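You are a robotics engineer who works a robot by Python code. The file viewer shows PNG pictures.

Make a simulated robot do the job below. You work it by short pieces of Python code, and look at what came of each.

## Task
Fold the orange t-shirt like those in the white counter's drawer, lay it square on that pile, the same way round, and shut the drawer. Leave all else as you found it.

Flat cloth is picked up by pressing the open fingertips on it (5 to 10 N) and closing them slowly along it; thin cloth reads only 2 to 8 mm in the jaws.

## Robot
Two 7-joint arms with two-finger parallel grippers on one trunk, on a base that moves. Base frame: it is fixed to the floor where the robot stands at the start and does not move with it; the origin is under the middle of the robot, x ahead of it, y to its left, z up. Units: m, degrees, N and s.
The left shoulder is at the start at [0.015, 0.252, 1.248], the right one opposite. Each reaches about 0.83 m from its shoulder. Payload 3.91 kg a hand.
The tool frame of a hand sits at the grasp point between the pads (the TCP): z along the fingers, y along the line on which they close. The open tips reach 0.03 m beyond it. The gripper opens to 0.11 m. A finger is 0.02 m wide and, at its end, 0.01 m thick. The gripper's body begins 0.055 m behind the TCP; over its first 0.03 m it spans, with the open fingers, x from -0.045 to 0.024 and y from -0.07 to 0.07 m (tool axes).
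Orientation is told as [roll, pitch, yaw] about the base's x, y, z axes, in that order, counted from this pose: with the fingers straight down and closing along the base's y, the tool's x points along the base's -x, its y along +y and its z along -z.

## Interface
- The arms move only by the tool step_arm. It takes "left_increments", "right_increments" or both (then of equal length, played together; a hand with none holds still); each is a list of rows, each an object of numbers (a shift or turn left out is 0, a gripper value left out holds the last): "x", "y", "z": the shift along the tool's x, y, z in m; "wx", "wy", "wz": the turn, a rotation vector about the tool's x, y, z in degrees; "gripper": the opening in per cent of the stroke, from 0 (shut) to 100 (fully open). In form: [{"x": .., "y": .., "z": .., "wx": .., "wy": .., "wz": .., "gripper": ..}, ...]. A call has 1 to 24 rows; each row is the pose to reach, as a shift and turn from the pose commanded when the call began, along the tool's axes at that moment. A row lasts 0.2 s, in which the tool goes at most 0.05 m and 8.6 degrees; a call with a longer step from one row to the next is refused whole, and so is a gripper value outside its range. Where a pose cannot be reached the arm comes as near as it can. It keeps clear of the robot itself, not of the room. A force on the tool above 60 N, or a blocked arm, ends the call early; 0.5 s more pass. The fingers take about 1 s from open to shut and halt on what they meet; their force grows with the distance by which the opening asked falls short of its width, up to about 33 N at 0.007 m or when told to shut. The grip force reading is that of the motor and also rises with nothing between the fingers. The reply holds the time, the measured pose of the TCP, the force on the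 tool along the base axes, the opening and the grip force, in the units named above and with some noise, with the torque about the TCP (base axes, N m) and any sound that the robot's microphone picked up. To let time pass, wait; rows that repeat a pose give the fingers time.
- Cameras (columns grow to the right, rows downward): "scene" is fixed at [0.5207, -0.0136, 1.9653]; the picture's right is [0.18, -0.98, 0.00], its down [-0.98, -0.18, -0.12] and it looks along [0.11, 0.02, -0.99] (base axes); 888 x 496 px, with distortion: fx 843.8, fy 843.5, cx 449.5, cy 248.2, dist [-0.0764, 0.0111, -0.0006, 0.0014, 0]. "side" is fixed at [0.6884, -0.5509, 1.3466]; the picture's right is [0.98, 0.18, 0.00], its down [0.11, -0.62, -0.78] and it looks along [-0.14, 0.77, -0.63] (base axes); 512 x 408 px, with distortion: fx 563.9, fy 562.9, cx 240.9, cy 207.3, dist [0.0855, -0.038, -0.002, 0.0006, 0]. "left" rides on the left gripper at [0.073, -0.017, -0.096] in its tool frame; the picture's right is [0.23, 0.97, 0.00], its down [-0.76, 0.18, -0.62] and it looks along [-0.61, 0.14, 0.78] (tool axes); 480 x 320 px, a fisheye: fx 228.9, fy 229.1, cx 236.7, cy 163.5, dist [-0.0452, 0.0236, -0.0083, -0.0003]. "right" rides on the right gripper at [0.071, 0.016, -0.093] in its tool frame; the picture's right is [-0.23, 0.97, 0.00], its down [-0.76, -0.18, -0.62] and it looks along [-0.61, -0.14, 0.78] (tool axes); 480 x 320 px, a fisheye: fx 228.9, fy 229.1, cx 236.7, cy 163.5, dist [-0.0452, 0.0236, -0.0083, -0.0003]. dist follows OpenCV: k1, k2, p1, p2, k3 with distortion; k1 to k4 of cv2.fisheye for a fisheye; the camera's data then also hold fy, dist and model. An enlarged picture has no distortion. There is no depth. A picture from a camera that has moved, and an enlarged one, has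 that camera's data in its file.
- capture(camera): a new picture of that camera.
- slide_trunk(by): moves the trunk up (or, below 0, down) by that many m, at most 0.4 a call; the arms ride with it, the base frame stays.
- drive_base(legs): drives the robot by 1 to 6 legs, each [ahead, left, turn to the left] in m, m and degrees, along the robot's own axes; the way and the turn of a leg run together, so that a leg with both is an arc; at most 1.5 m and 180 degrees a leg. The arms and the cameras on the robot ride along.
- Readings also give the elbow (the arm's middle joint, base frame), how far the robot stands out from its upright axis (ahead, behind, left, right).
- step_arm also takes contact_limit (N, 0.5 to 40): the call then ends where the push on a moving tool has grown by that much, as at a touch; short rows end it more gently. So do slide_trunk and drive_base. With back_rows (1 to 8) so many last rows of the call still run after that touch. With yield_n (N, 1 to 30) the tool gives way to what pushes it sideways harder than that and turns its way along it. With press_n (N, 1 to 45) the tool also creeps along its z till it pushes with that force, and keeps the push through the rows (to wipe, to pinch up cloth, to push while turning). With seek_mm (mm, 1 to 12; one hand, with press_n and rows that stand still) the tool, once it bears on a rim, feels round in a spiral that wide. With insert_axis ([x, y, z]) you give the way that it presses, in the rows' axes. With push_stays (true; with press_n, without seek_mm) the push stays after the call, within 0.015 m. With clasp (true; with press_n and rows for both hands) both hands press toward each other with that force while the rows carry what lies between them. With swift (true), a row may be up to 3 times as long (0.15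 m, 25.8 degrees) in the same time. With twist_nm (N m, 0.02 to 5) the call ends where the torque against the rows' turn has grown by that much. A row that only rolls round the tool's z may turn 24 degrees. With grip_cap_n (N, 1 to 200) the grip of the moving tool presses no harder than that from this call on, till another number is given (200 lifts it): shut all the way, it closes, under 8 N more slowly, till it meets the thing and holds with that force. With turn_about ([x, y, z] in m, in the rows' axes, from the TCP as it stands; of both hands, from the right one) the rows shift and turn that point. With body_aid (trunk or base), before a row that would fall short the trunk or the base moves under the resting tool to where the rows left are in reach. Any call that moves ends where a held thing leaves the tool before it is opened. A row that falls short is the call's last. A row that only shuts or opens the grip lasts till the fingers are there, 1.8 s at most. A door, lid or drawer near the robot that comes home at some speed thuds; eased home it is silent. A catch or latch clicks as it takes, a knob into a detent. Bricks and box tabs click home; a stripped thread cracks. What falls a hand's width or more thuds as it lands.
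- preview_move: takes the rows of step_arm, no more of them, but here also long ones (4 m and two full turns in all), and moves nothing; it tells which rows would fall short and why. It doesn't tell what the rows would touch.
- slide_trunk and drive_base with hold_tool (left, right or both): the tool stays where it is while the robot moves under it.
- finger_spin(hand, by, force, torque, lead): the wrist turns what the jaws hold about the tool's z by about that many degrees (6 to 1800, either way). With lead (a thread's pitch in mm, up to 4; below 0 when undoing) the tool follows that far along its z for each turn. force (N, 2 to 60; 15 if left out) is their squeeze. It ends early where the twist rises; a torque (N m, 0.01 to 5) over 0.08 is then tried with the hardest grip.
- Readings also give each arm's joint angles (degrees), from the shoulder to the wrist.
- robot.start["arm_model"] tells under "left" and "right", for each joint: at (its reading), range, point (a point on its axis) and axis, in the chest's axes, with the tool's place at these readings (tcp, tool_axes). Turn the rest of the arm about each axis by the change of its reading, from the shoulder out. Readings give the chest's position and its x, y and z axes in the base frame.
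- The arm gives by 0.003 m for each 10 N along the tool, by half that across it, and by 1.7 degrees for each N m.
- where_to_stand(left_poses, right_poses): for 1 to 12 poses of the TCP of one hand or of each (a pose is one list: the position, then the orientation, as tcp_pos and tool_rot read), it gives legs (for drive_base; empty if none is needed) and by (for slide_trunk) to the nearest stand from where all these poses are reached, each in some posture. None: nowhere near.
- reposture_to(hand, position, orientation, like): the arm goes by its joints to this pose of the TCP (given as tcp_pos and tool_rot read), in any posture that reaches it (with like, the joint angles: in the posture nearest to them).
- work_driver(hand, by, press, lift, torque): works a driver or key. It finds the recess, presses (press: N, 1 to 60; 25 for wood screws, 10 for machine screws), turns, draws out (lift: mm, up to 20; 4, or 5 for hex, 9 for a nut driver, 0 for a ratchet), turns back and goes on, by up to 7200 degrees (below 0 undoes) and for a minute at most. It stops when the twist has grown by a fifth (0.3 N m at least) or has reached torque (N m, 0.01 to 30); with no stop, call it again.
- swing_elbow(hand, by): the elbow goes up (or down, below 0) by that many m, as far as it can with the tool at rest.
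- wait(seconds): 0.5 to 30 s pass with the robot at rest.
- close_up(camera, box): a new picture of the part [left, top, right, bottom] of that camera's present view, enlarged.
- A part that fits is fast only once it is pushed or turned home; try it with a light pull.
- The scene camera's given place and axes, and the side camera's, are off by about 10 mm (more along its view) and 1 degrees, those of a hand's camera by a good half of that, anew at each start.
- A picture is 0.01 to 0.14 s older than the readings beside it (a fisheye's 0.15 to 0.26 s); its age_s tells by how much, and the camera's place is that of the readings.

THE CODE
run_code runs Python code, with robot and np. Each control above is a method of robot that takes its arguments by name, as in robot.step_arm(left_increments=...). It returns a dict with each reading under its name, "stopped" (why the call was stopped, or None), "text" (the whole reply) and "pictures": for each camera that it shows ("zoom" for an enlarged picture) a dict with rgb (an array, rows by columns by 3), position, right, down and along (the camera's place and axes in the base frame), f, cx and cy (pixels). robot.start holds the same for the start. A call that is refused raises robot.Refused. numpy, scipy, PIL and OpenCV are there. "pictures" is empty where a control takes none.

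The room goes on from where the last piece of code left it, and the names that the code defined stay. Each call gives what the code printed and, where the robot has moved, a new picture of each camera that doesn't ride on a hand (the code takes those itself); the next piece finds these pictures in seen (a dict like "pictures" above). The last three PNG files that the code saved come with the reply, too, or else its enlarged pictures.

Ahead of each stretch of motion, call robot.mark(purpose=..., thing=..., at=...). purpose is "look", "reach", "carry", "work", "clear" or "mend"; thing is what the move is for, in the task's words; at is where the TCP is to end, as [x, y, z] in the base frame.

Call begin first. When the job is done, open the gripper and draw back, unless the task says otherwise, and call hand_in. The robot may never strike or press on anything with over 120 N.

Request:
begin()

```text
The code runs in /workdir/runs/start0.
clock: 0.0
left_tcp_pos: [0.5296, 0.2081, 0.9161]
left_tool_rot: [-0.2, -0.3, 0.0]
left_contact_force: [0.0, 0.0, 0.0]
left_moment: [0.0, 0.0, 0.0]
left_grip_width: 0.1102
left_finger_force: 0.1
left_joint angles: [47.6, -8.4, 3.4, 78.1, -9.4, -114.6, -1.6]
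left_elbow: [0.2381, 0.2052, 1.004]
right_tcp_pos: [0.4836, -0.2248, 0.9392]
right_tool_rot: [0.0, -0.6, -0.1]
right_contact_force: [0.0, 0.0, 0.0]
right_moment: [0.0, 0.0, 0.0]
right_grip_width: 0.1102
right_finger_force: 0.0
right_joint angles: [63.6, 36.1, -57.0, 93.6, 60.8, -99.4, 46.4]
right_elbow: [0.252, -0.4279, 1.0912]
trunk travel left (down, up): [-0.501, 0.014]
robot x, y, heading: [0.0006, 0.0036, -0.0]
stands out: [0.57, 0.28, 0.31, 0.51]
chest position: [-0.0047, -0.0, 1.2518]
chest axes: [[0.9834, 0.0, -0.1815], [0.0, 1.0, 0.0], [0.1815, 0.0, 0.9834]]
at 0 s; pictures: scene, side
```

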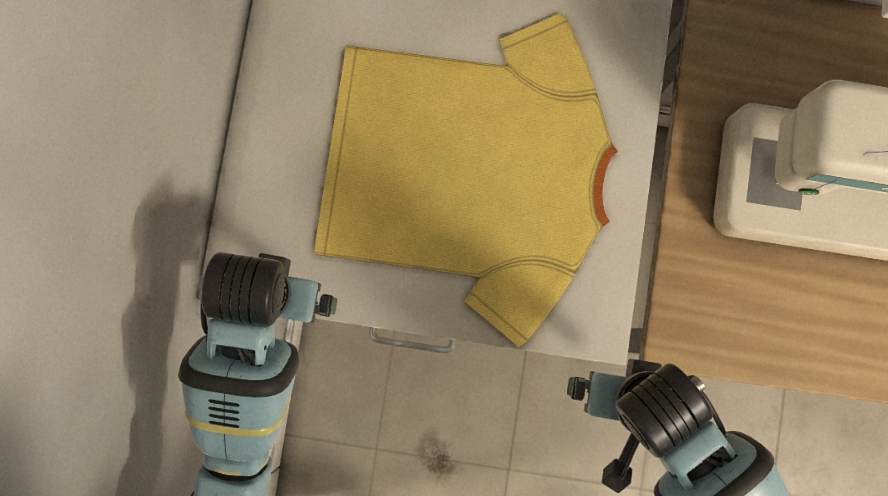

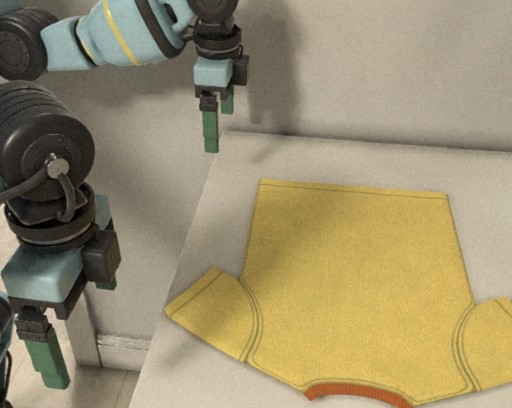

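```python
import numpy as np, cv2, json
from PIL import Image
print(robot.start.keys())
for k,v in robot.start['pictures'].items():
    print(k,{a:(b if a!='rgb' else b.shape) for a,b in v.items()})
print(robot.start['arm_model'])
L=robot.capture(camera='left'); R=robot.capture(camera='right')
print(L['text'])
def save(p,name,s=1):
    im=Image.fromarray(p['rgb'] if isinstance(p,dict) else p)
    if s!=1: im=im.resize((int(im.width*s),int(im.height*s)),Image.LANCZOS)
    im.save(name)
save(L['pictures']['left'],'l.png',2); save(R['pictures']['right'],'r.png',2)
print({a:(b if a!='rgb' else b.shape) for a,b in L['pictures']['left'].items()})
save(robot.start['pictures']['scene'],'s.png',2)
```

```text
dict_keys(['stopped', 'text', 'clock', 'left_tcp_pos', 'left_tool_rot', 'left_contact_force', 'left_moment', 'left_grip_width', 'left_finger_force', 'left_joint angles', 'left_elbow', 'right_tcp_pos', 'right_tool_rot', 'right_contact_force', 'right_moment', 'right_grip_width', 'right_finger_force', 'right_joint angles', 'right_elbow', 'trunk travel left (down, up)', 'robot x, y, heading', 'stands out', 'chest position', 'chest axes', 'pictures', 'arm_model'])
scene {'position': array([ 0.5207, -0.0136,  1.9653]), 'right': array([ 0.1795, -0.9838,  0.    ]), 'down': array([-0.9772, -0.1782, -0.1157]), 'along': array([ 0.1138,  0.0208, -0.9933]), 'f': 843.8, 'cx': 449.5, 'cy': 248.2, 'fy': 843.5, 'dist': array([-0.0764,  0.0111, -0.0006,  0.0014,  0.    ]), 'model': 'radial', 'age_s': 0.051, 'rgb': (496, 888, 3)}
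right {'position': array([ 0.412 , -0.2081,  1.0313]), 'right': array([0.2289, 0.9734, 0.0031]), 'down': array([ 0.7546, -0.1794,  0.6312]), 'along': array([ 0.615 , -0.1421, -0.7756]), 'f': 228.9, 'cx': 236.7, 'cy': 163.5, 'fy': 229.1, 'dist': array([-0.0452,  0.0236, -0.0083, -0.0003]), 'model': 'fisheye', 'age_s': 0.166, 'rgb': (320, 480, 3)}
left {'position': array([0.4564, 0.1928, 1.012 ]), 'right': array([-0.2273,  0.9738, -0.0044]), 'down': array([0.7582, 0.1798, 0.6268]), 'along': array([ 0.6111,  0.1392, -0.7792]), 'f': 228.9, 'cx': 236.7, 'cy': 163.5, 'fy': 229.1, 'dist': array([-0.0452,  0.0236, -0.0083, -0.0003]), 'model': 'fisheye', 'age_s': 0.189, 'rgb': (320, 480, 3)}
side {'position': array([ 0.6884, -0.5509,  1.3466]), 'right': array([0.9837, 0.1801, 0.    ]), 'down': array([ 0.1128, -0.616 , -0.7797]), 'along': array([-0.1404,  0.7669, -0.6262]), 'f': 563.9, 'cx': 240.9, 'cy': 207.3, 'fy': 562.9, 'dist': array([ 0.0855, -0.038 , -0.002 ,  0.0006,  0.    ]), 'model': 'radial', 'age_s': 0.045, 'rgb': (408, 512, 3)}
{'left': {'at': [47.58, -8.42, 3.38, 78.15, -9.41, -114.61, -1.62], 'range': [[-66.0, 170.0], [-23.0, 147.0], [-147.0, 147.0], [2.0, 144.0], [-164.0, 164.0], [-115.0, 115.0], [-172.0, 172.0]], 'point': [[0.02, 0.182, 0.0], [0.02, 0.252, 0.0], [0.0929, 0.2374, -0.0666], [0.2834, 0.205, -0.2001], [0.3808, 0.203, -0.1674], [0.5511, 0.2087, -0.0465], [0.5614, 0.2085, -0.1006]], 'axis': [[0.0, -1.0, 0.0], [0.6746, 0.0, 0.7382], [-0.7303, 0.1464, 0.6673], [-0.0681, -0.9875, 0.1422], [-0.8153, -0.0271, -0.5785], [0.0269, -0.9996, 0.0089], [-0.1865, 0.0037, 0.9825]], 'slides': [False, False, False, False, False, False, False], 'tcp': [0.5866, 0.208, -0.2332], 'tool_axes': [[-0.9825, 0.0002, -0.1865], [0.0009, 1.0, -0.0036], [0.1865, -0.0037, -0.9825]]},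 'right': {'at': [63.63, 36.07, -56.97, 93.56, 60.76, -99.38, 46.38], 'range': [[-66.0, 170.0], [-23.0, 147.0], [-147.0, 147.0], [2.0, 144.0], [-164.0, 164.0], [-115.0, 115.0], [-172.0, 172.0]], 'point': [[0.02, -0.182, 0.0], [0.02, -0.252, 0.0], [0.0923, -0.3108, -0.0358], [0.2816, -0.4276, -0.1114], [0.3672, -0.3739, -0.093], [0.5005, -0.225, -0.0323], [0.5111, -0.225, -0.0863]], 'axis': [[0.0, -1.0, 0.0], [-0.4441, 0.0, -0.896], [0.7242, -0.5888, -0.359], [0.0848, -0.4406, 0.8937], [0.6381, 0.7129, 0.2909], [0.7092, -0.6913, 0.1384], [0.1917, 0.0002, -0.9814]], 'slides': [False, False, False, False, False, False, False], 'tcp': [0.537, -0.2249, -0.2188], 'tool_axes': [[-0.9814, 0.0019, -0.1917], [0.0018, 1.0, 0.0006], [0.1917, 0.0002, -0.9814]]}}
taken
{'position': array([0.4564, 0.1928, 1.012 ]), 'right': array([-0.2273,  0.9738, -0.0044]), 'down': array([0.7582, 0.1798, 0.6268]), 'along': array([ 0.6111,  0.1392, -0.7792]), 'f': 228.9, 'cx': 236.7, 'cy': 163.5, 'fy': 229.1, 'dist': array([-0.0452,  0.0236, -0.0083, -0.0003]), 'model': 'fisheye', 'age_s': 0.189, 'rgb': (320, 480, 3)}
at 0 s; pictures: l.png, r.png, s.png
```

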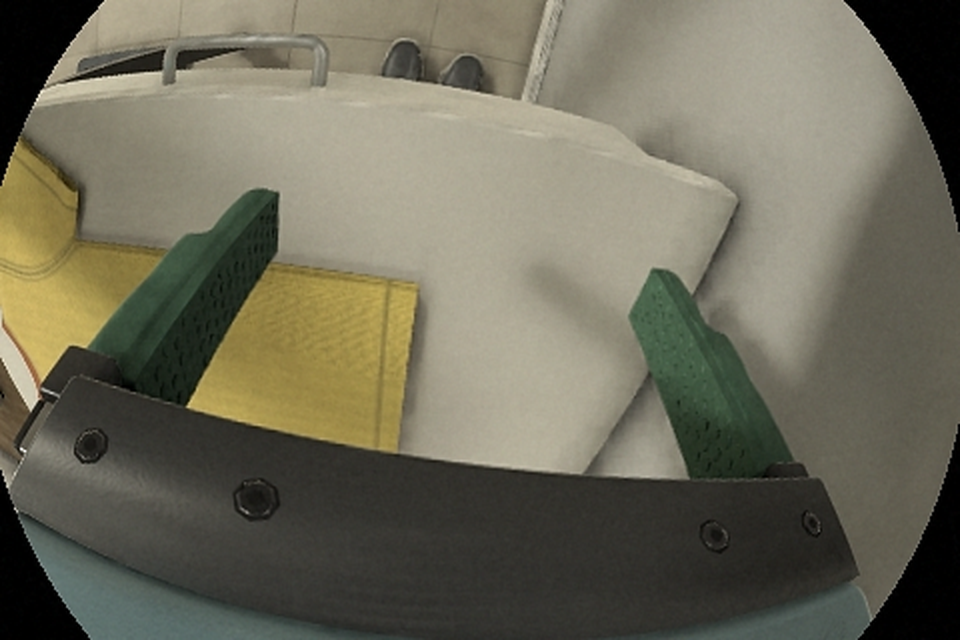

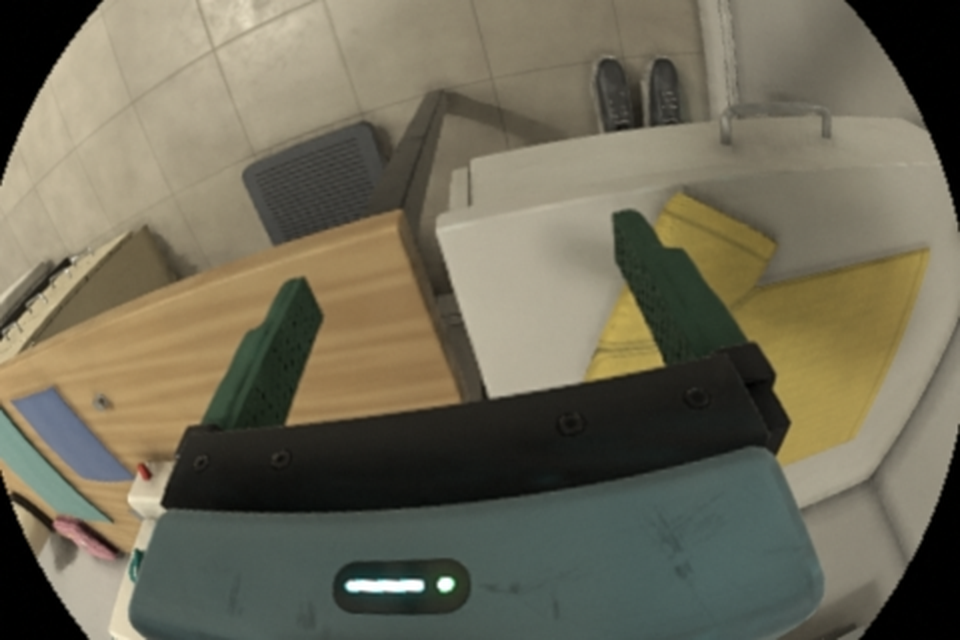

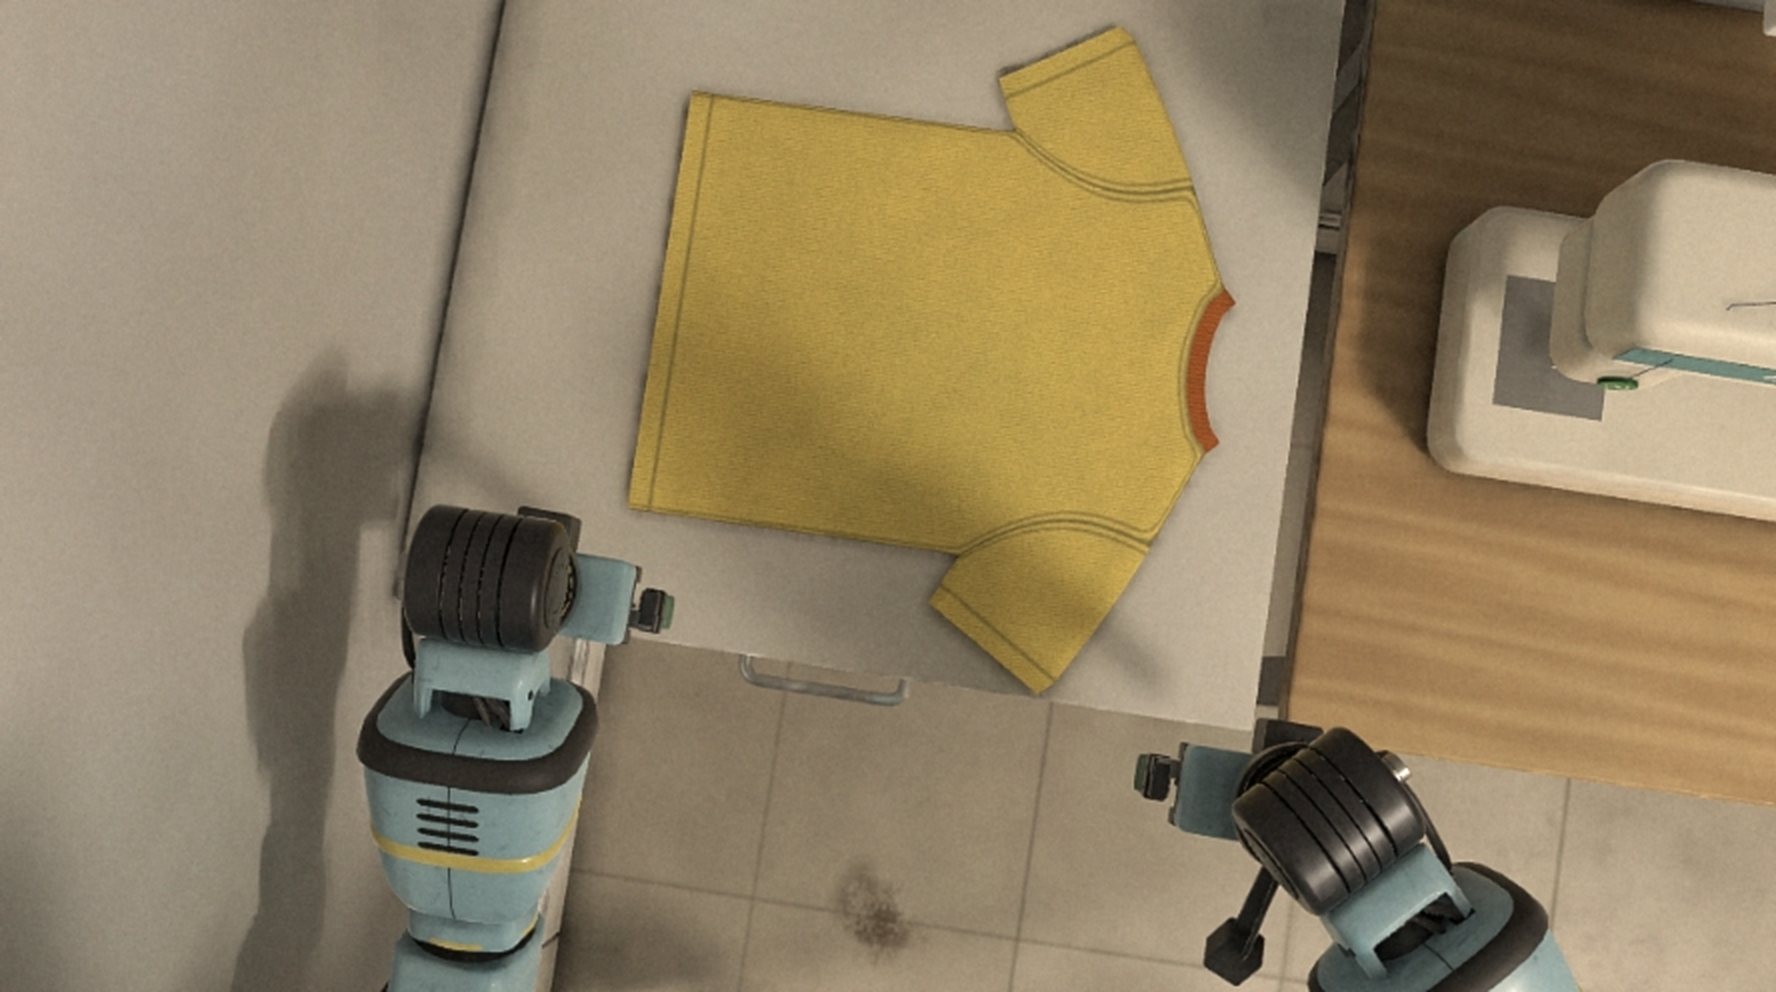

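```python
def Rm(p): return np.array([p['right'],p['down'],p['along']])
def Kof(p): return np.array([[p['f'],0,p['cx']],[0,p.get('fy',p['f']),p['cy']],[0,0,1.]])
def ray(p,uv):
    uv=np.array(uv,float).reshape(-1,1,2)
    m=p.get('model')
    if m=='fisheye': n=cv2.fisheye.undistortPoints(uv,Kof(p),np.array(p['dist'],float))
    elif m=='radial': n=cv2.undistortPoints(uv,Kof(p),np.array(p['dist'],float))
    else: n=cv2.undistortPoints(uv,Kof(p),np.zeros(5))
    n=n.reshape(-1,2); d=np.c_[n,np.ones(len(n))]@Rm(p)
    d/=np.linalg.norm(d,axis=1)[:,None]
    return d if len(d)>1 else d[0]
def proj(p,X):
    X=np.array(X,float).reshape(-1,3); c=(X-p['position'])@Rm(p).T
    m=p.get('model')
    if m=='fisheye': u=cv2.fisheye.projectPoints(c.reshape(-1,1,3),np.zeros(3),np.zeros(3),Kof(p),np.array(p['dist'],float))[0]
    else: u=cv2.projectPoints(c.reshape(-1,1,3),np.zeros(3),np.zeros(3),Kof(p),np.array(p['dist'],float) if m=='radial' else np.zeros(5))[0]
    u=u.reshape(-1,2); return u if len(u)>1 else u[0]
def onz(p,uv,z):
    d=np.atleast_2d(ray(p,uv)); t=(z-p['position'][2])/d[:,2]
    X=p['position']+d*t[:,None]; return X if len(X)>1 else X[0]
def tri(obs):
    A=np.zeros((3,3));b=np.zeros(3)
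    for p,uv in obs:
        d=ray(p,uv);M=np.eye(3)-np.outer(d,d);A+=M;b+=M@p['position']
    X=np.linalg.solve(A,b)
    res=[np.linalg.norm((np.eye(3)-np.outer(ray(p,uv),ray(p,uv)))@(X-p['position'])) for p,uv in obs]
    return X.round(4),np.round(res,4)
np.set_printoptions(precision=4,suppress=True,linewidth=150)
S0=robot.start['pictures']['scene'];D0=robot.start['pictures']['side'];L0=L['pictures']['left'];R0=R['pictures']['right']
print('hem near',tri([(S0,(314.5,253)),(D0,(259,179))]),tri([(S0,(314.5,253)),(D0,(259,179)),(L0,(209,141.5)),(R0,(464.5,124))]), tri([(L0,(209,141.5)),(R0,(464.5,124))]))
print('hem far',tri([(S0,(346,45.5)),(D0,(447,194))]))
print('sleeve near low',tri([(S0,(464.5,301)),(D0,(217,267))]),tri([(S0,(464.5,301)),(D0,(217,267)),(L0,(38.5,96)),(R0,(388,122))]))
print('sleeve near top',tri([(S0,(520,346)),(D0,(164,311))]),tri([(S0,(520,346)),(D0,(164,311)),(R0,(340,96))]))
print('counter corner R',tri([(S0,(626,364)),(R0,(219,113))]))
print('counter corner L',tri([(D0,(224,130)),(L0,(369,100))]))
print('handle L',tri([(S0,(372,339)),(L0,(160,21)),(R0,(413,55))]))
print('handle R',tri([(S0,(451,350)),(L0,(86,24)),(R0,(363,56))]))
z=robot.close_up(camera='scene',box=[340,300,480,380]); save(z['pictures']['zoom'],'a.png')
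z1=robot.close_up(camera='left',box=[60,0,200,80]); save(z1['pictures']['zoom'],'b.png')
z2=robot.close_up(camera='right',box=[330,30,450,110]); save(z2['pictures']['zoom'],'c.png')
print({a:(b if a!='rgb' else b.shape) for a,b in z['pictures']['zoom'].items()})
```

```text
hem near (array([0.5981, 0.189 , 0.8103]), array([0.0152, 0.0152])) (array([0.6013, 0.191 , 0.7982]), array([0.0132, 0.0196, 0.0027, 0.0123])) (array([0.6118, 0.1935, 0.7843]), array([0.0017, 0.0017]))
hem far (array([0.8956, 0.2079, 0.8068]), array([0.0175, 0.0175]))
sleeve near low (array([ 0.5727, -0.0262,  0.815 ]), array([0.0126, 0.0126])) (array([ 0.5698, -0.0318,  0.8112]), array([0.0178, 0.0098, 0.0065, 0.0092]))
sleeve near top (array([ 0.5259, -0.1122,  0.8157]), array([0.0132, 0.0132])) (array([ 0.5241, -0.1121,  0.8098]), array([0.0148, 0.012 , 0.0042]))
counter corner R (array([ 0.5407, -0.2638,  0.7553]), array([0.002, 0.002]))
counter corner L (array([0.4959, 0.3498, 0.7982]), array([0.0058, 0.0058]))
handle L (array([0.5016, 0.0959, 0.6968]), array([0.0111, 0.0156, 0.0066]))
handle R (array([ 0.5043, -0.0233,  0.7059]), array([0.0132, 0.0135, 0.0034]))
{'position': array([ 0.5207, -0.0136,  1.9653]), 'right': array([ 0.1795, -0.9838,  0.    ]), 'down': array([-0.9772, -0.1782, -0.1157]), 'along': array([ 0.1138,  0.0208, -0.9933]), 'f': 5221.2, 'cx': 689.7, 'cy': -321.0, 'age_s': 0.051, 'rgb': (498, 888, 3)}
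at 0 s; pictures: a.png, b.png, c.png
```

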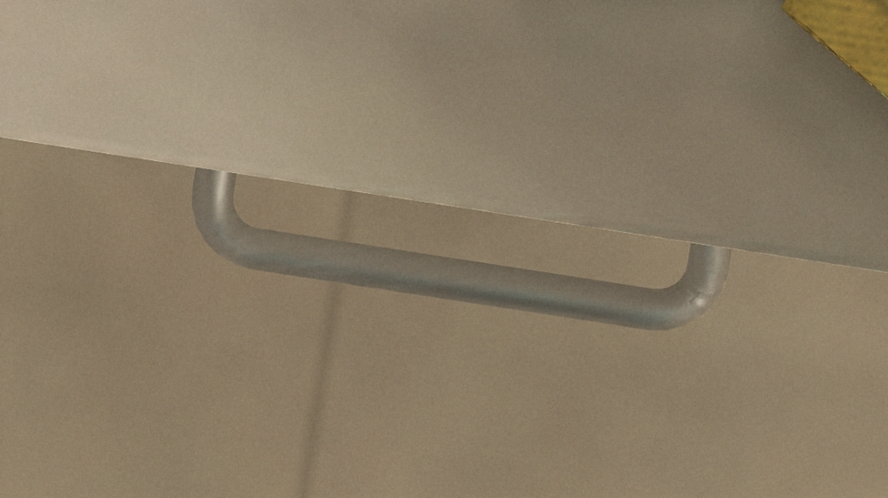

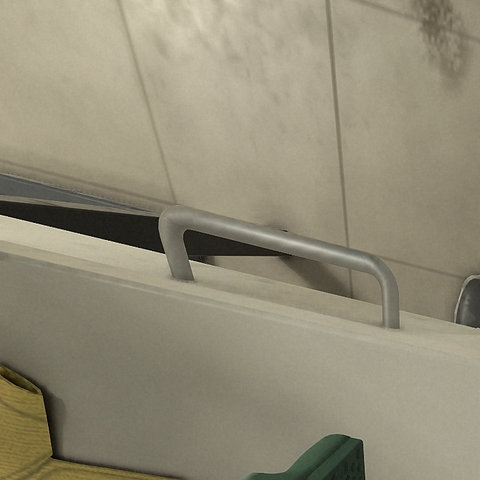

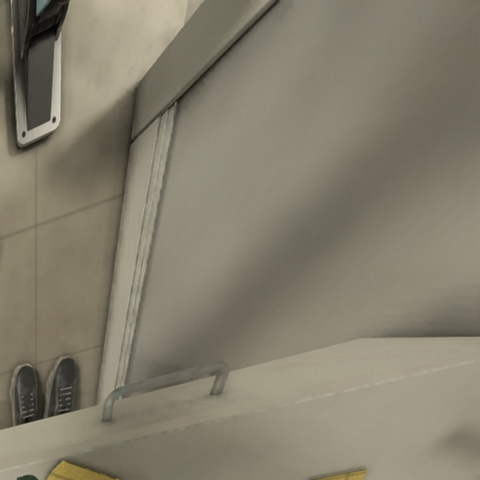

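```python
from PIL import ImageDraw
def zoom(cam,box):
    return robot.close_up(camera=cam,box=[int(b) for b in box])['pictures']['zoom']
def grid(p,step=50,s=1):
    im=Image.fromarray(p['rgb'] if isinstance(p,dict) else p).convert('RGB')
    if s!=1: im=im.resize((int(im.width*s),int(im.height*s)),Image.LANCZOS)
    d=ImageDraw.Draw(im)
    for x in range(0,int(im.width/s),step):
        d.line([(x*s,0),(x*s,6)],fill=(255,0,0)); d.text((x*s+2,6),str(x),fill=(255,0,0))
    for y in range(0,int(im.height/s),step):
        d.line([(0,y*s),(6,y*s)],fill=(255,0,0)); d.text((8,y*s),str(y),fill=(255,0,0))
    return im
Zs=zoom('scene',[280,0,660,380]); Zd=zoom('side',[0,100,512,408])
print(Zs['rgb'].shape,Zd['rgb'].shape)
Zl=zoom('left',[0,0,240,160]);Zr=zoom('right',[280,30,480,250])
for zz in (Zl,Zr): print({a:(b if a!='rgb' else b.shape) for a,b in zz.items()})
grid(D0,s=3).save('a.png'); grid(L0,s=3).save('b.png'); grid(R0,s=3).save('c.png')
```

```text
(498, 888, 3) (410, 512, 3)
{'position': array([0.4564, 0.1928, 1.012 ]), 'right': array([-0.2273,  0.9738, -0.0044]), 'down': array([0.7582, 0.1798, 0.6268]), 'along': array([ 0.6111,  0.1392, -0.7792]), 'f': 221.9, 'cx': 475.8, 'cy': 475.8, 'age_s': 0.189, 'rgb': (480, 480, 3)}
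{'position': array([ 0.412 , -0.2081,  1.0313]), 'right': array([0.2289, 0.9734, 0.0031]), 'down': array([ 0.7546, -0.1794,  0.6312]), 'along': array([ 0.615 , -0.1421, -0.7756]), 'f': 111.9, 'cx': 239.8, 'cy': 239.8, 'age_s': 0.166, 'rgb': (480, 480, 3)}
at 0 s; pictures: a.png, b.png, c.png
```

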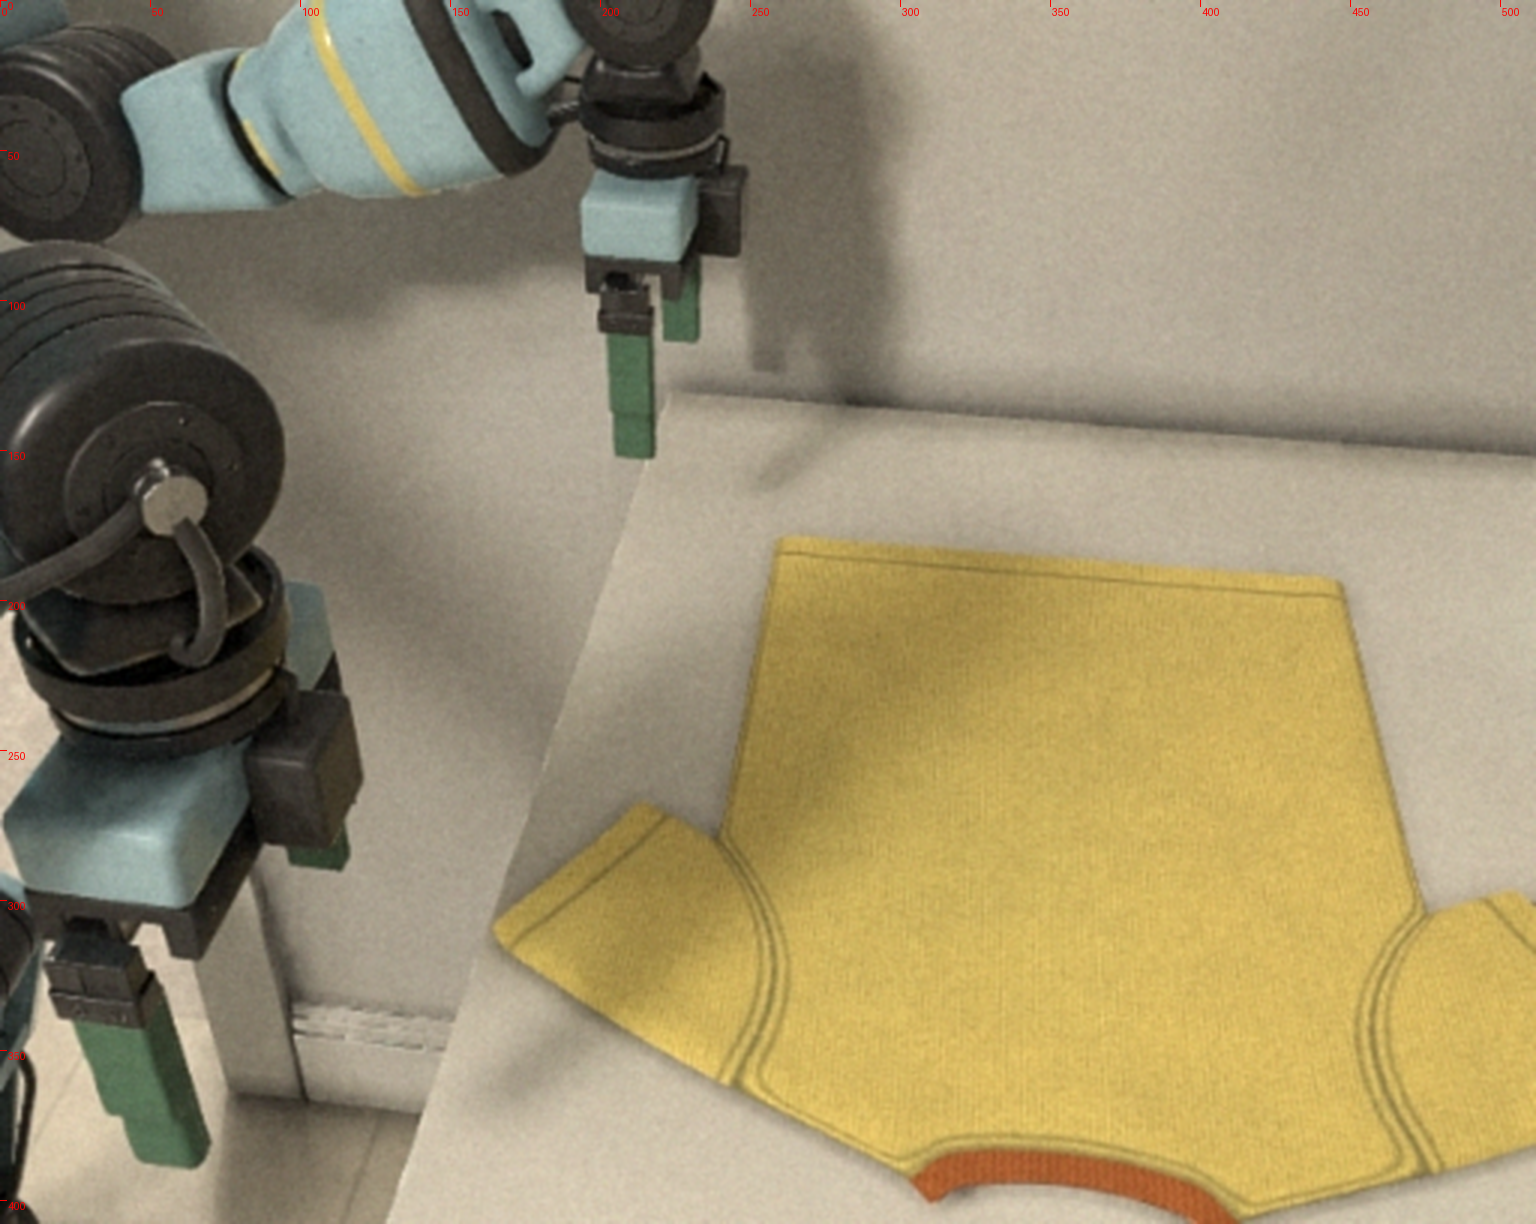

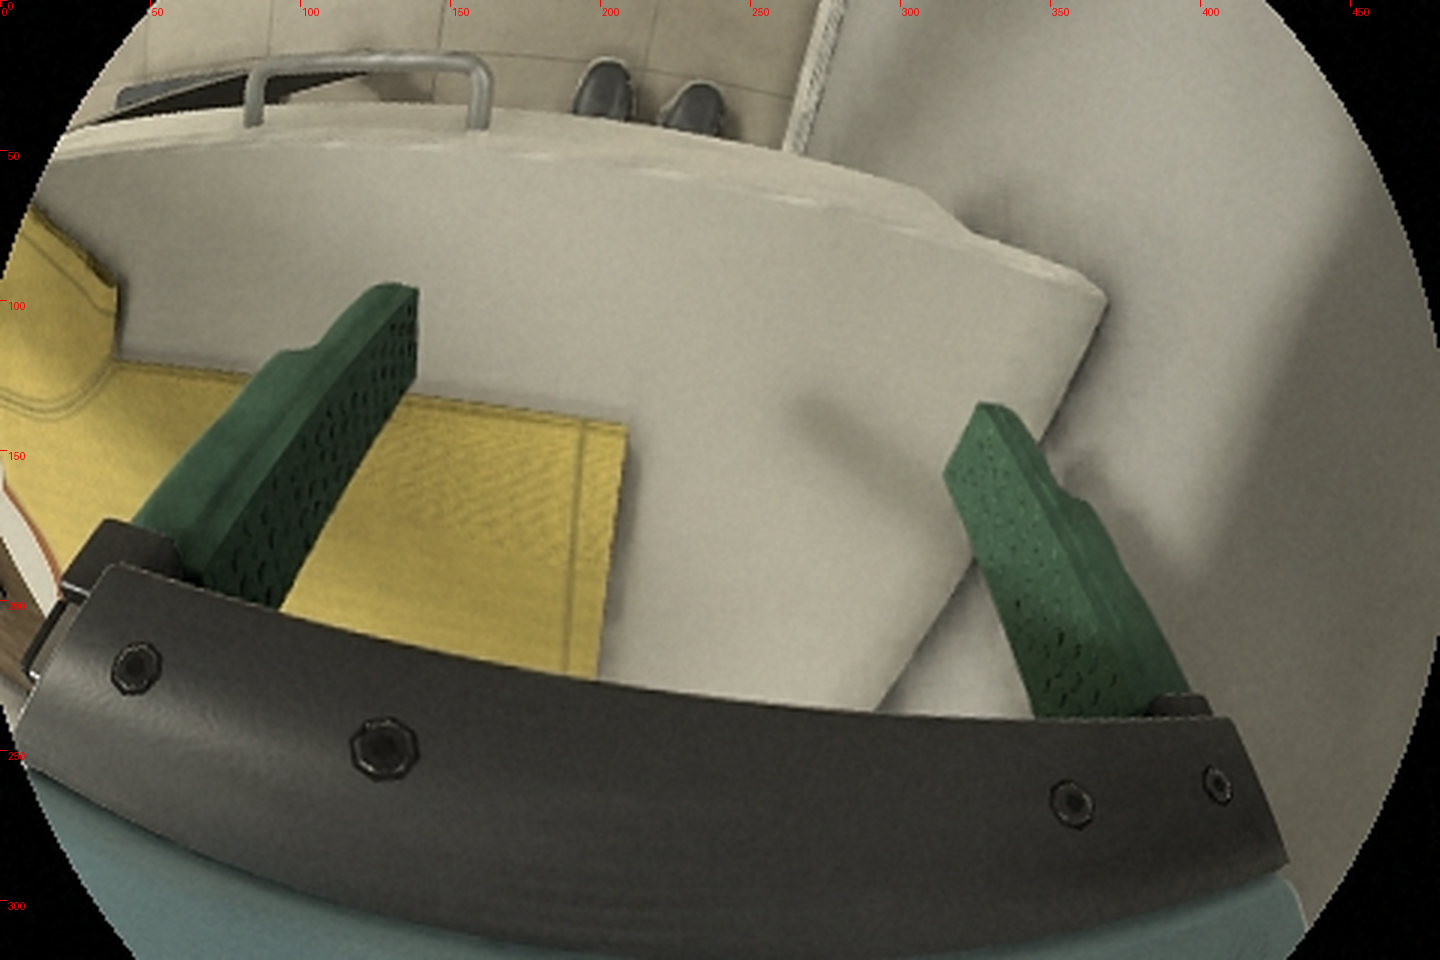

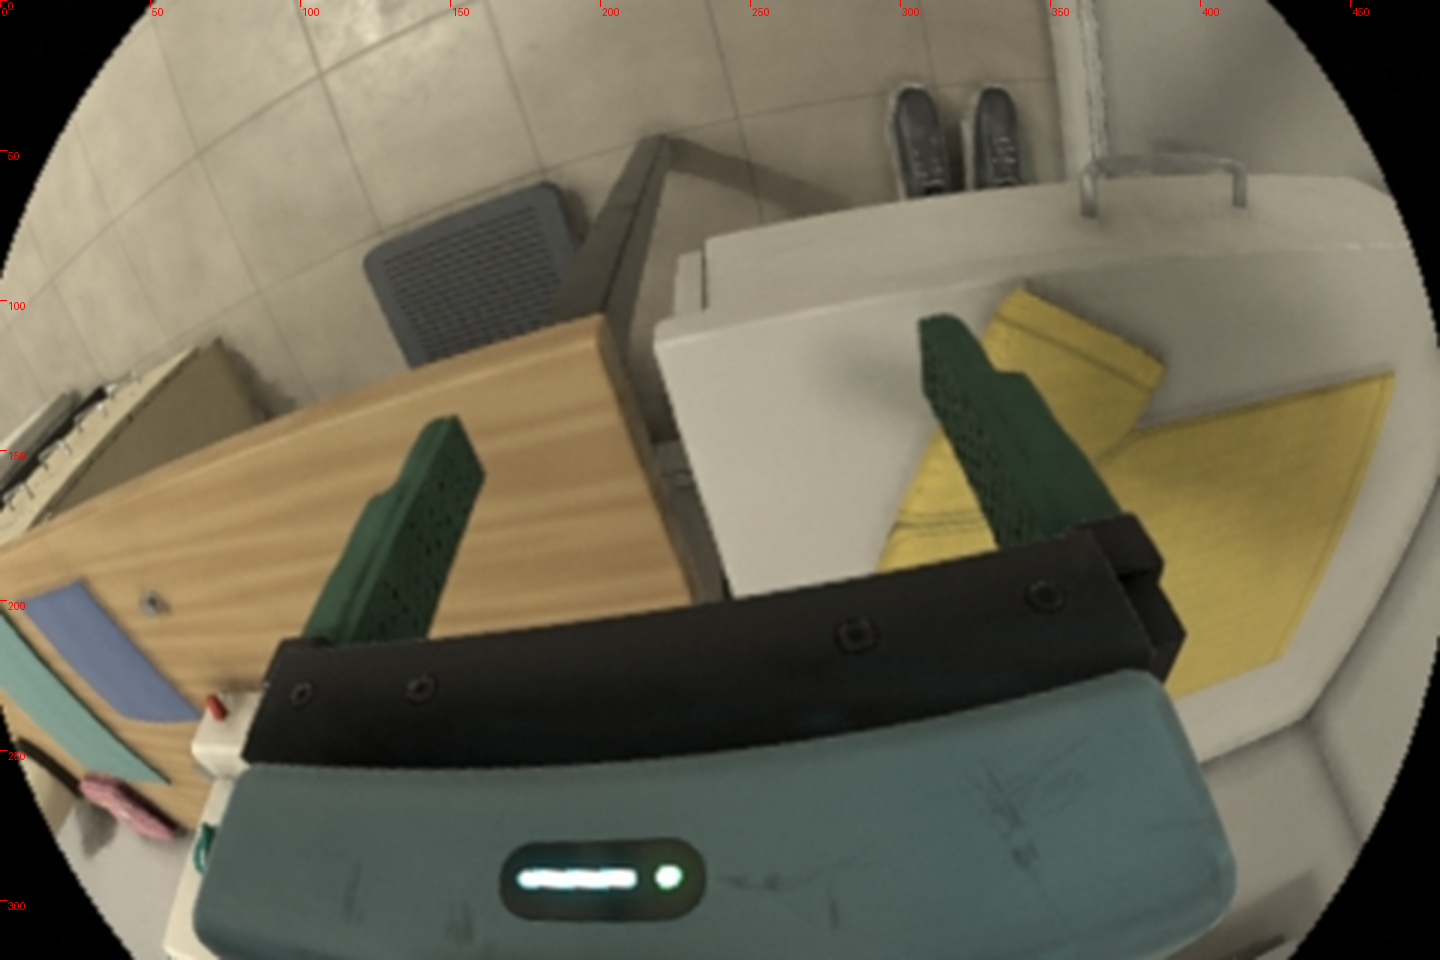

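```python
from scipy.spatial.transform import Rotation as Rot
from scipy.optimize import least_squares
R_DOWN=np.diag([-1.,1,-1])
def Rtool(rpy): return Rot.from_euler('xyz',rpy,degrees=True).as_matrix()@R_DOWN
def rpy_of(Rt): return Rot.from_matrix(Rt@R_DOWN.T).as_euler('xyz',degrees=True)
st=robot.start
def toolpt(r,h,v): return np.array(r[h+'_tcp_pos'])+Rtool(r[h+'_tool_rot'])@np.array(v)
def adj(p,d):
    # d: shift and rotation in the camera's own axes
    q=dict(p); Rc=Rm(p); q['position']=p['position']+d[:3]@Rc
    Rn=Rot.from_rotvec(d[3:]).as_matrix().T@Rc
    q['right'],q['down'],q['along']=Rn; return q
f2=lambda x,y:((x+.5)/2-.5,(y+.5)/2-.5); f3=lambda x,y:((x+.5)/3-.5,(y+.5)/3-.5)
obs=[]
for n,xy in dict(hn=(629,507),hf=(692,91),an=(958,553),af=(1014,131),snl=(929,602),snt=(1040,693),sfl=(999,76),sft=(1123,26),shn=(1147,549),shf=(1194,189),cn=(1219,443),cf=(1235,303),cR=(1253,728)).items(): obs.append(('scene',S0,n,f2(*xy),1))
for n,xy in dict(hn=(779,538),hf=(1340,581),an=(721,838),af=(1424,915),snl=(645,802),snt=(493,931),sfl=(1515,892),shn=(733,1085),shf=(1435,1172),cn=(931,1203),cL=(668,393)).items(): obs.append(('side',D0,n,f3(*xy),1))
for n,xy in dict(hn=(628,425),an=(116,360),snl=(117,290),cL=(1107,300),hbR=(253,125),hbL=(479,128)).items(): obs.append(('left',L0,n,f3(*xy),1))
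for n,xy in dict(hn=(1394,372),hf=(1283,657),an=(1137,431),snl=(1166,366),snt=(1018,289),cR=(656,345),hbR=(1089,215),hbL=(1240,205),shn=(895,524)).items(): obs.append(('right',R0,n,f3(*xy),1))
known=[('side',D0,toolpt(st,'left',[0,-.065,.03]),f3(635,458),2.5),('side',D0,toolpt(st,'left',[0,.055,.03]),f3(682,342),2.5),
('side',D0,toolpt(st,'right',[0,-.065,.03]),f3(165,1166),4),('side',D0,toolpt(st,'right',[0,.055,.03]),f3(317,868),4),
('left',L0,toolpt(st,'left',[.01,-.055,.03]),f3(418,290),2),('left',L0,toolpt(st,'left',[-.01,-.055,.03]),f3(417,378),2),
('left',L0,toolpt(st,'left',[.01,.055,.03]),f3(979,404),2),('left',L0,toolpt(st,'left',[-.01,.055,.03]),f3(944,473),2),
('right',R0,toolpt(st,'right',[.01,.055,.03]),f3(920,320),2),('right',R0,toolpt(st,'right',[-.01,.055,.03]),f3(923,388),2),
('right',R0,toolpt(st,'right',[.01,-.055,.03]),f3(456,417),2),('right',R0,toolpt(st,'right',[-.01,-.055,.03]),f3(485,476),2)]
for c,p,X,uv,s in known: print(c,proj(p,X),np.round(uv,1))
cams=['scene','side','left','right']
def BA(obs,known,flat,ztab=None,verbose=True):
    names=sorted({o[2] for o in obs})
    X0=[]
    for n in names:
        oo=[(o[1],o[3]) for o in obs if o[2]==n]
        X0.append(tri(oo)[0] if len(oo)>1 else onz(oo[0][0],oo[0][1],0.79))
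    x0=np.r_[np.zeros(24),0.79,np.ravel(X0)]
    sg={'scene':[.008,.008,.015]+[.015]*3,'side':[.008,.008,.015]+[.015]*3,'left':[.005]*3+[.01]*3,'right':[.005]*3+[.01]*3}
    def res(x):
        d={c:x[6*i:6*i+6] for i,c in enumerate(cams)}; zt=x[24]; P=dict(zip(names,x[25:].reshape(-1,3))); r=[]
        for c,p,n,uv,s in obs: r+=list((proj(adj(p,d[c]),P[n])-uv)/s)
        for c,p,X,uv,s in known: r+=list((proj(adj(p,d[c]),X)-uv)/s)
        for c in cams: r+=list(d[c]/sg[c])
        for n,h in flat.items():
            if n in P: r.append((P[n][2]-zt-h)/.002)
        if ztab is not None: r.append((zt-ztab)/.001)
        return np.array(r)
    s=least_squares(res,x0,loss='soft_l1',x_scale=0.01); x=s.x
    d={c:x[6*i:6*i+6] for i,c in enumerate(cams)}; P=dict(zip(names,x[25:].reshape(-1,3)))
    if verbose:
        print('zt',x[24],'cost',s.cost)
        for c in cams: print(c,d[c][:3],np.degrees(d[c][3:]))
        for n in names: print(n,P[n],[(c,(proj(adj(p,d[c]),P[n])-uv).round(1).tolist()) for c,p,m,uv,s_ in obs if m==n])
        for c,p,X,uv,s_ in known: print(c,(proj(adj(p,d[c]),X)-uv).round(1))
    return d,P,x[24]
flat={n:.005 for n in 'hn hf an af snl snt sfl sft shn shf cn cf'.split()}; flat.update(cR=0,cL=0)
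DC,P,zt=BA(obs,known,flat)
```

```text
side [220.0715 149.4502] [211.3 152.3]
side [235.178  110.5991] [227.  113.7]
side [ 65.689  385.3197] [ 54.7 388.3]
side [114.7778 286.3638] [105.3 289. ]
left [152.1699 102.476 ] [139.   96.3]
left [151.0541 129.4295] [138.7 125.7]
left [317.2389 136.2786] [326.  134.3]
left [306.1361 159.0792] [314.3 157.3]
right [321.1701 101.9436] [306.3 106.3]
right [322.3208 129.6486] [307.3 129. ]
right [152.1675 136.8721] [151.7 138.7]
right [163.7101 160.0977] [161.3 158.3]
zt 0.8014734213242842 cost 16.743609939946957
scene [-0.0012  0.0022  0.0079] [-0.7301 -0.3037  0.3169]
side [ 0.0005 -0.0021 -0.0022] [ 0.087   0.9092 -0.0474]
left [ 0.0002 -0.001   0.0184] [-0.2018  0.2053  0.3162]
right [ 0.0033  0.0017 -0.014 ] [ 0.1625  0.8736 -0.1324]
af [ 0.9037 -0.0197  0.8052] [('scene', [0.3, 0.7]), ('side', [0.6, -0.6])]
an [ 0.6044 -0.0312  0.8059] [('scene', [-0.0, 0.1]), ('side', [-0.2, -0.3]), ('left', [0.1, 0.1]), ('right', [-0.3, 0.3])]
cL [0.5077 0.3446 0.8018] [('side', [0.6, -0.1]), ('left', [0.0, -0.3])]
cR [ 0.5212 -0.2485  0.8008] [('scene', [-1.0, 0.4]), ('right', [-0.5, 0.8])]
cf [ 0.8095 -0.1911  0.8065] [('scene', [-0.0, 0.0])]
cn [ 0.7097 -0.1955  0.8062] [('scene', [0.1, 0.6]), ('side', [0.4, -0.1])]
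hbL [0.5239 0.1081 0.7083] [('left', [-0.0, 0.1]), ('right', [0.0, -0.2])]
hbR [ 0.5264 -0.0121  0.7088] [('left', [-0.0, 0.2]), ('right', [0.0, -0.2])]
hf [0.8937 0.2105 0.8072] [('scene', [-0.4, 0.1]), ('side', [0.0, 0.2]), ('right', [-1.0, 0.1])]
hn [0.5966 0.197  0.8059] [('scene', [-0.0, -0.3]), ('side', [-0.7, 0.4]), ('left', [-0.1, 0.5]), ('right', [0.7, -0.5])]
sfl [ 0.9418 -0.0019  0.8067] [('scene', [-0.1, 0.2]), ('side', [0.2, 0.1])]
sft [ 0.9941 -0.0825  0.8065] [('scene', [-0.0, 0.0])]
shf [ 0.8863 -0.1501  0.807 ] [('scene', [-0.0, -1.0]), ('side', [-0.6, 0.2])]
shn [ 0.6311 -0.1595  0.8067] [('scene', [1.3, -0.9]), ('side', [-0.3, -0.1]), ('right', [0.8, -0.8])]
snl [ 0.5682 -0.0181  0.8077] [('scene', [0.5, -0.1]), ('side', [0.4, 0.5]), ('left', [0.3, -1.0]), ('right', [1.1, 0.3])]
snt [ 0.5203 -0.1017  0.8066] [('scene', [-0.4, -0.1]), ('side', [-0.1, -0.1]), ('right', [-0.4, 0.1])]
side [-0.5 -0.5]
side [-1.  -0.7]
side [0.8 0.5]
side [-0.2  0.2]
left [ 0.3 -0.5]
left [0.2 0.9]
left [ 0.2 -1.1]
left [-0.9  1.6]
right [-0.4 -1. ]
right [0.3 1.7]
right [-0.1 -1.4]
right [0.6 0.3]
at 0 s; pictures: none, as the robot has not moved
```

```python
def cal(p,c): return adj(p,DC[c])
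S=cal(S0,'scene');D=cal(D0,'side');Lc=cal(L0,'left');Rc=cal(R0,'right')
zh=cal(z['pictures']['zoom'],'scene')
print('bar',onz(zh,[(270,251),(640,305),(214,190),(708,260)],0.708))
print('edge',onz(zh,[(0,137),(887,270)],0.801))
print('post',onz(D,[f3(228,1093),f3(305,1100),f3(420,1113)],0))
print('shoes',onz(Rc,[f3(908,88),f3(995,88)],0.03), onz(Lc,[f3(605,60),f3(700,84)],0.03))
print('table leg',onz(Rc,[f3(660,137)],0),'pedal',onz(Rc,[f3(366,258),f3(550,183)],0.03))
print('baseboard',onz(Rc,[f3(1050,10),f3(1065,170)],0),onz(S,[(277,490),(302,330)],0))
print('wall/counter',onz(S,[(200,290),(251,2)],0.8),'right edge',onz(S,[(626,364),(672,2)],0.8),'back',onz(Rc,[f3(1308,718),f3(1200,762)],0.8))
print('wood',onz(S,[(645,360),(688,2),(887,402)],0.76))
print('drawer front',[ (lambda d:(Rc['position']+d*((0.526-Rc['position'][0])/d[0])))(ray(Rc,f3(*u))) for u in [(706,240),(708,305),(1000,185),(1350,178)]])
zz=zoom('side',[0,250,200,408]); save(zz,'a.png',2)
zz=zoom('left',[150,0,330,60]); save(zz,'b.png',2)
zz=zoom('right',[300,0,420,60]); save(zz,'c.png',2)
```

```text
bar [[ 0.4932  0.0917  0.708 ]
 [ 0.4961  0.0028  0.708 ]
 [ 0.5051  0.1075  0.708 ]
 [ 0.5093 -0.0113  0.708 ]]
edge [[ 0.5093  0.1473  0.801 ]
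 [ 0.5148 -0.0505  0.801 ]]
post [[0.0816 0.333  0.    ]
 [0.1548 0.3374 0.    ]
 [0.2645 0.3416 0.    ]]
shoes [[0.5379 0.0747 0.03  ]
 [0.5478 0.2147 0.03  ]] [[0.5345 0.0664 0.03  ]
 [0.5451 0.2    0.03  ]]
table leg [ 0.5539 -0.2998  0.    ] pedal [[ 0.5907 -0.8185  0.03  ]
 [ 0.5748 -0.4739  0.03  ]]
baseboard [[0.4212 0.3426 0.    ]
 [0.6991 0.3455 0.    ]] [[0.0994 0.3264 0.    ]
 [0.4693 0.3379 0.    ]]
wall/counter [[0.5185 0.3453 0.8   ]
 [0.9373 0.3591 0.8   ]] right edge [[ 0.5215 -0.2496  0.8   ]
 [ 1.0414 -0.2371  0.8   ]] back [[1.1108 0.3883 0.8   ]
 [1.1003 0.2027 0.8   ]]
wood [[ 0.5317 -0.2835  0.76  ]
 [ 1.0639 -0.2685  0.76  ]
 [ 0.5312 -0.6364  0.76  ]]
drawer front [array([ 0.526 , -0.2279,  0.6621]), array([ 0.526 , -0.2276,  0.7587]), array([ 0.526 , -0.0396,  0.6401]), array([0.526 , 0.3371, 0.6236])]
at 0 s; pictures: a.png, b.png, c.png
```

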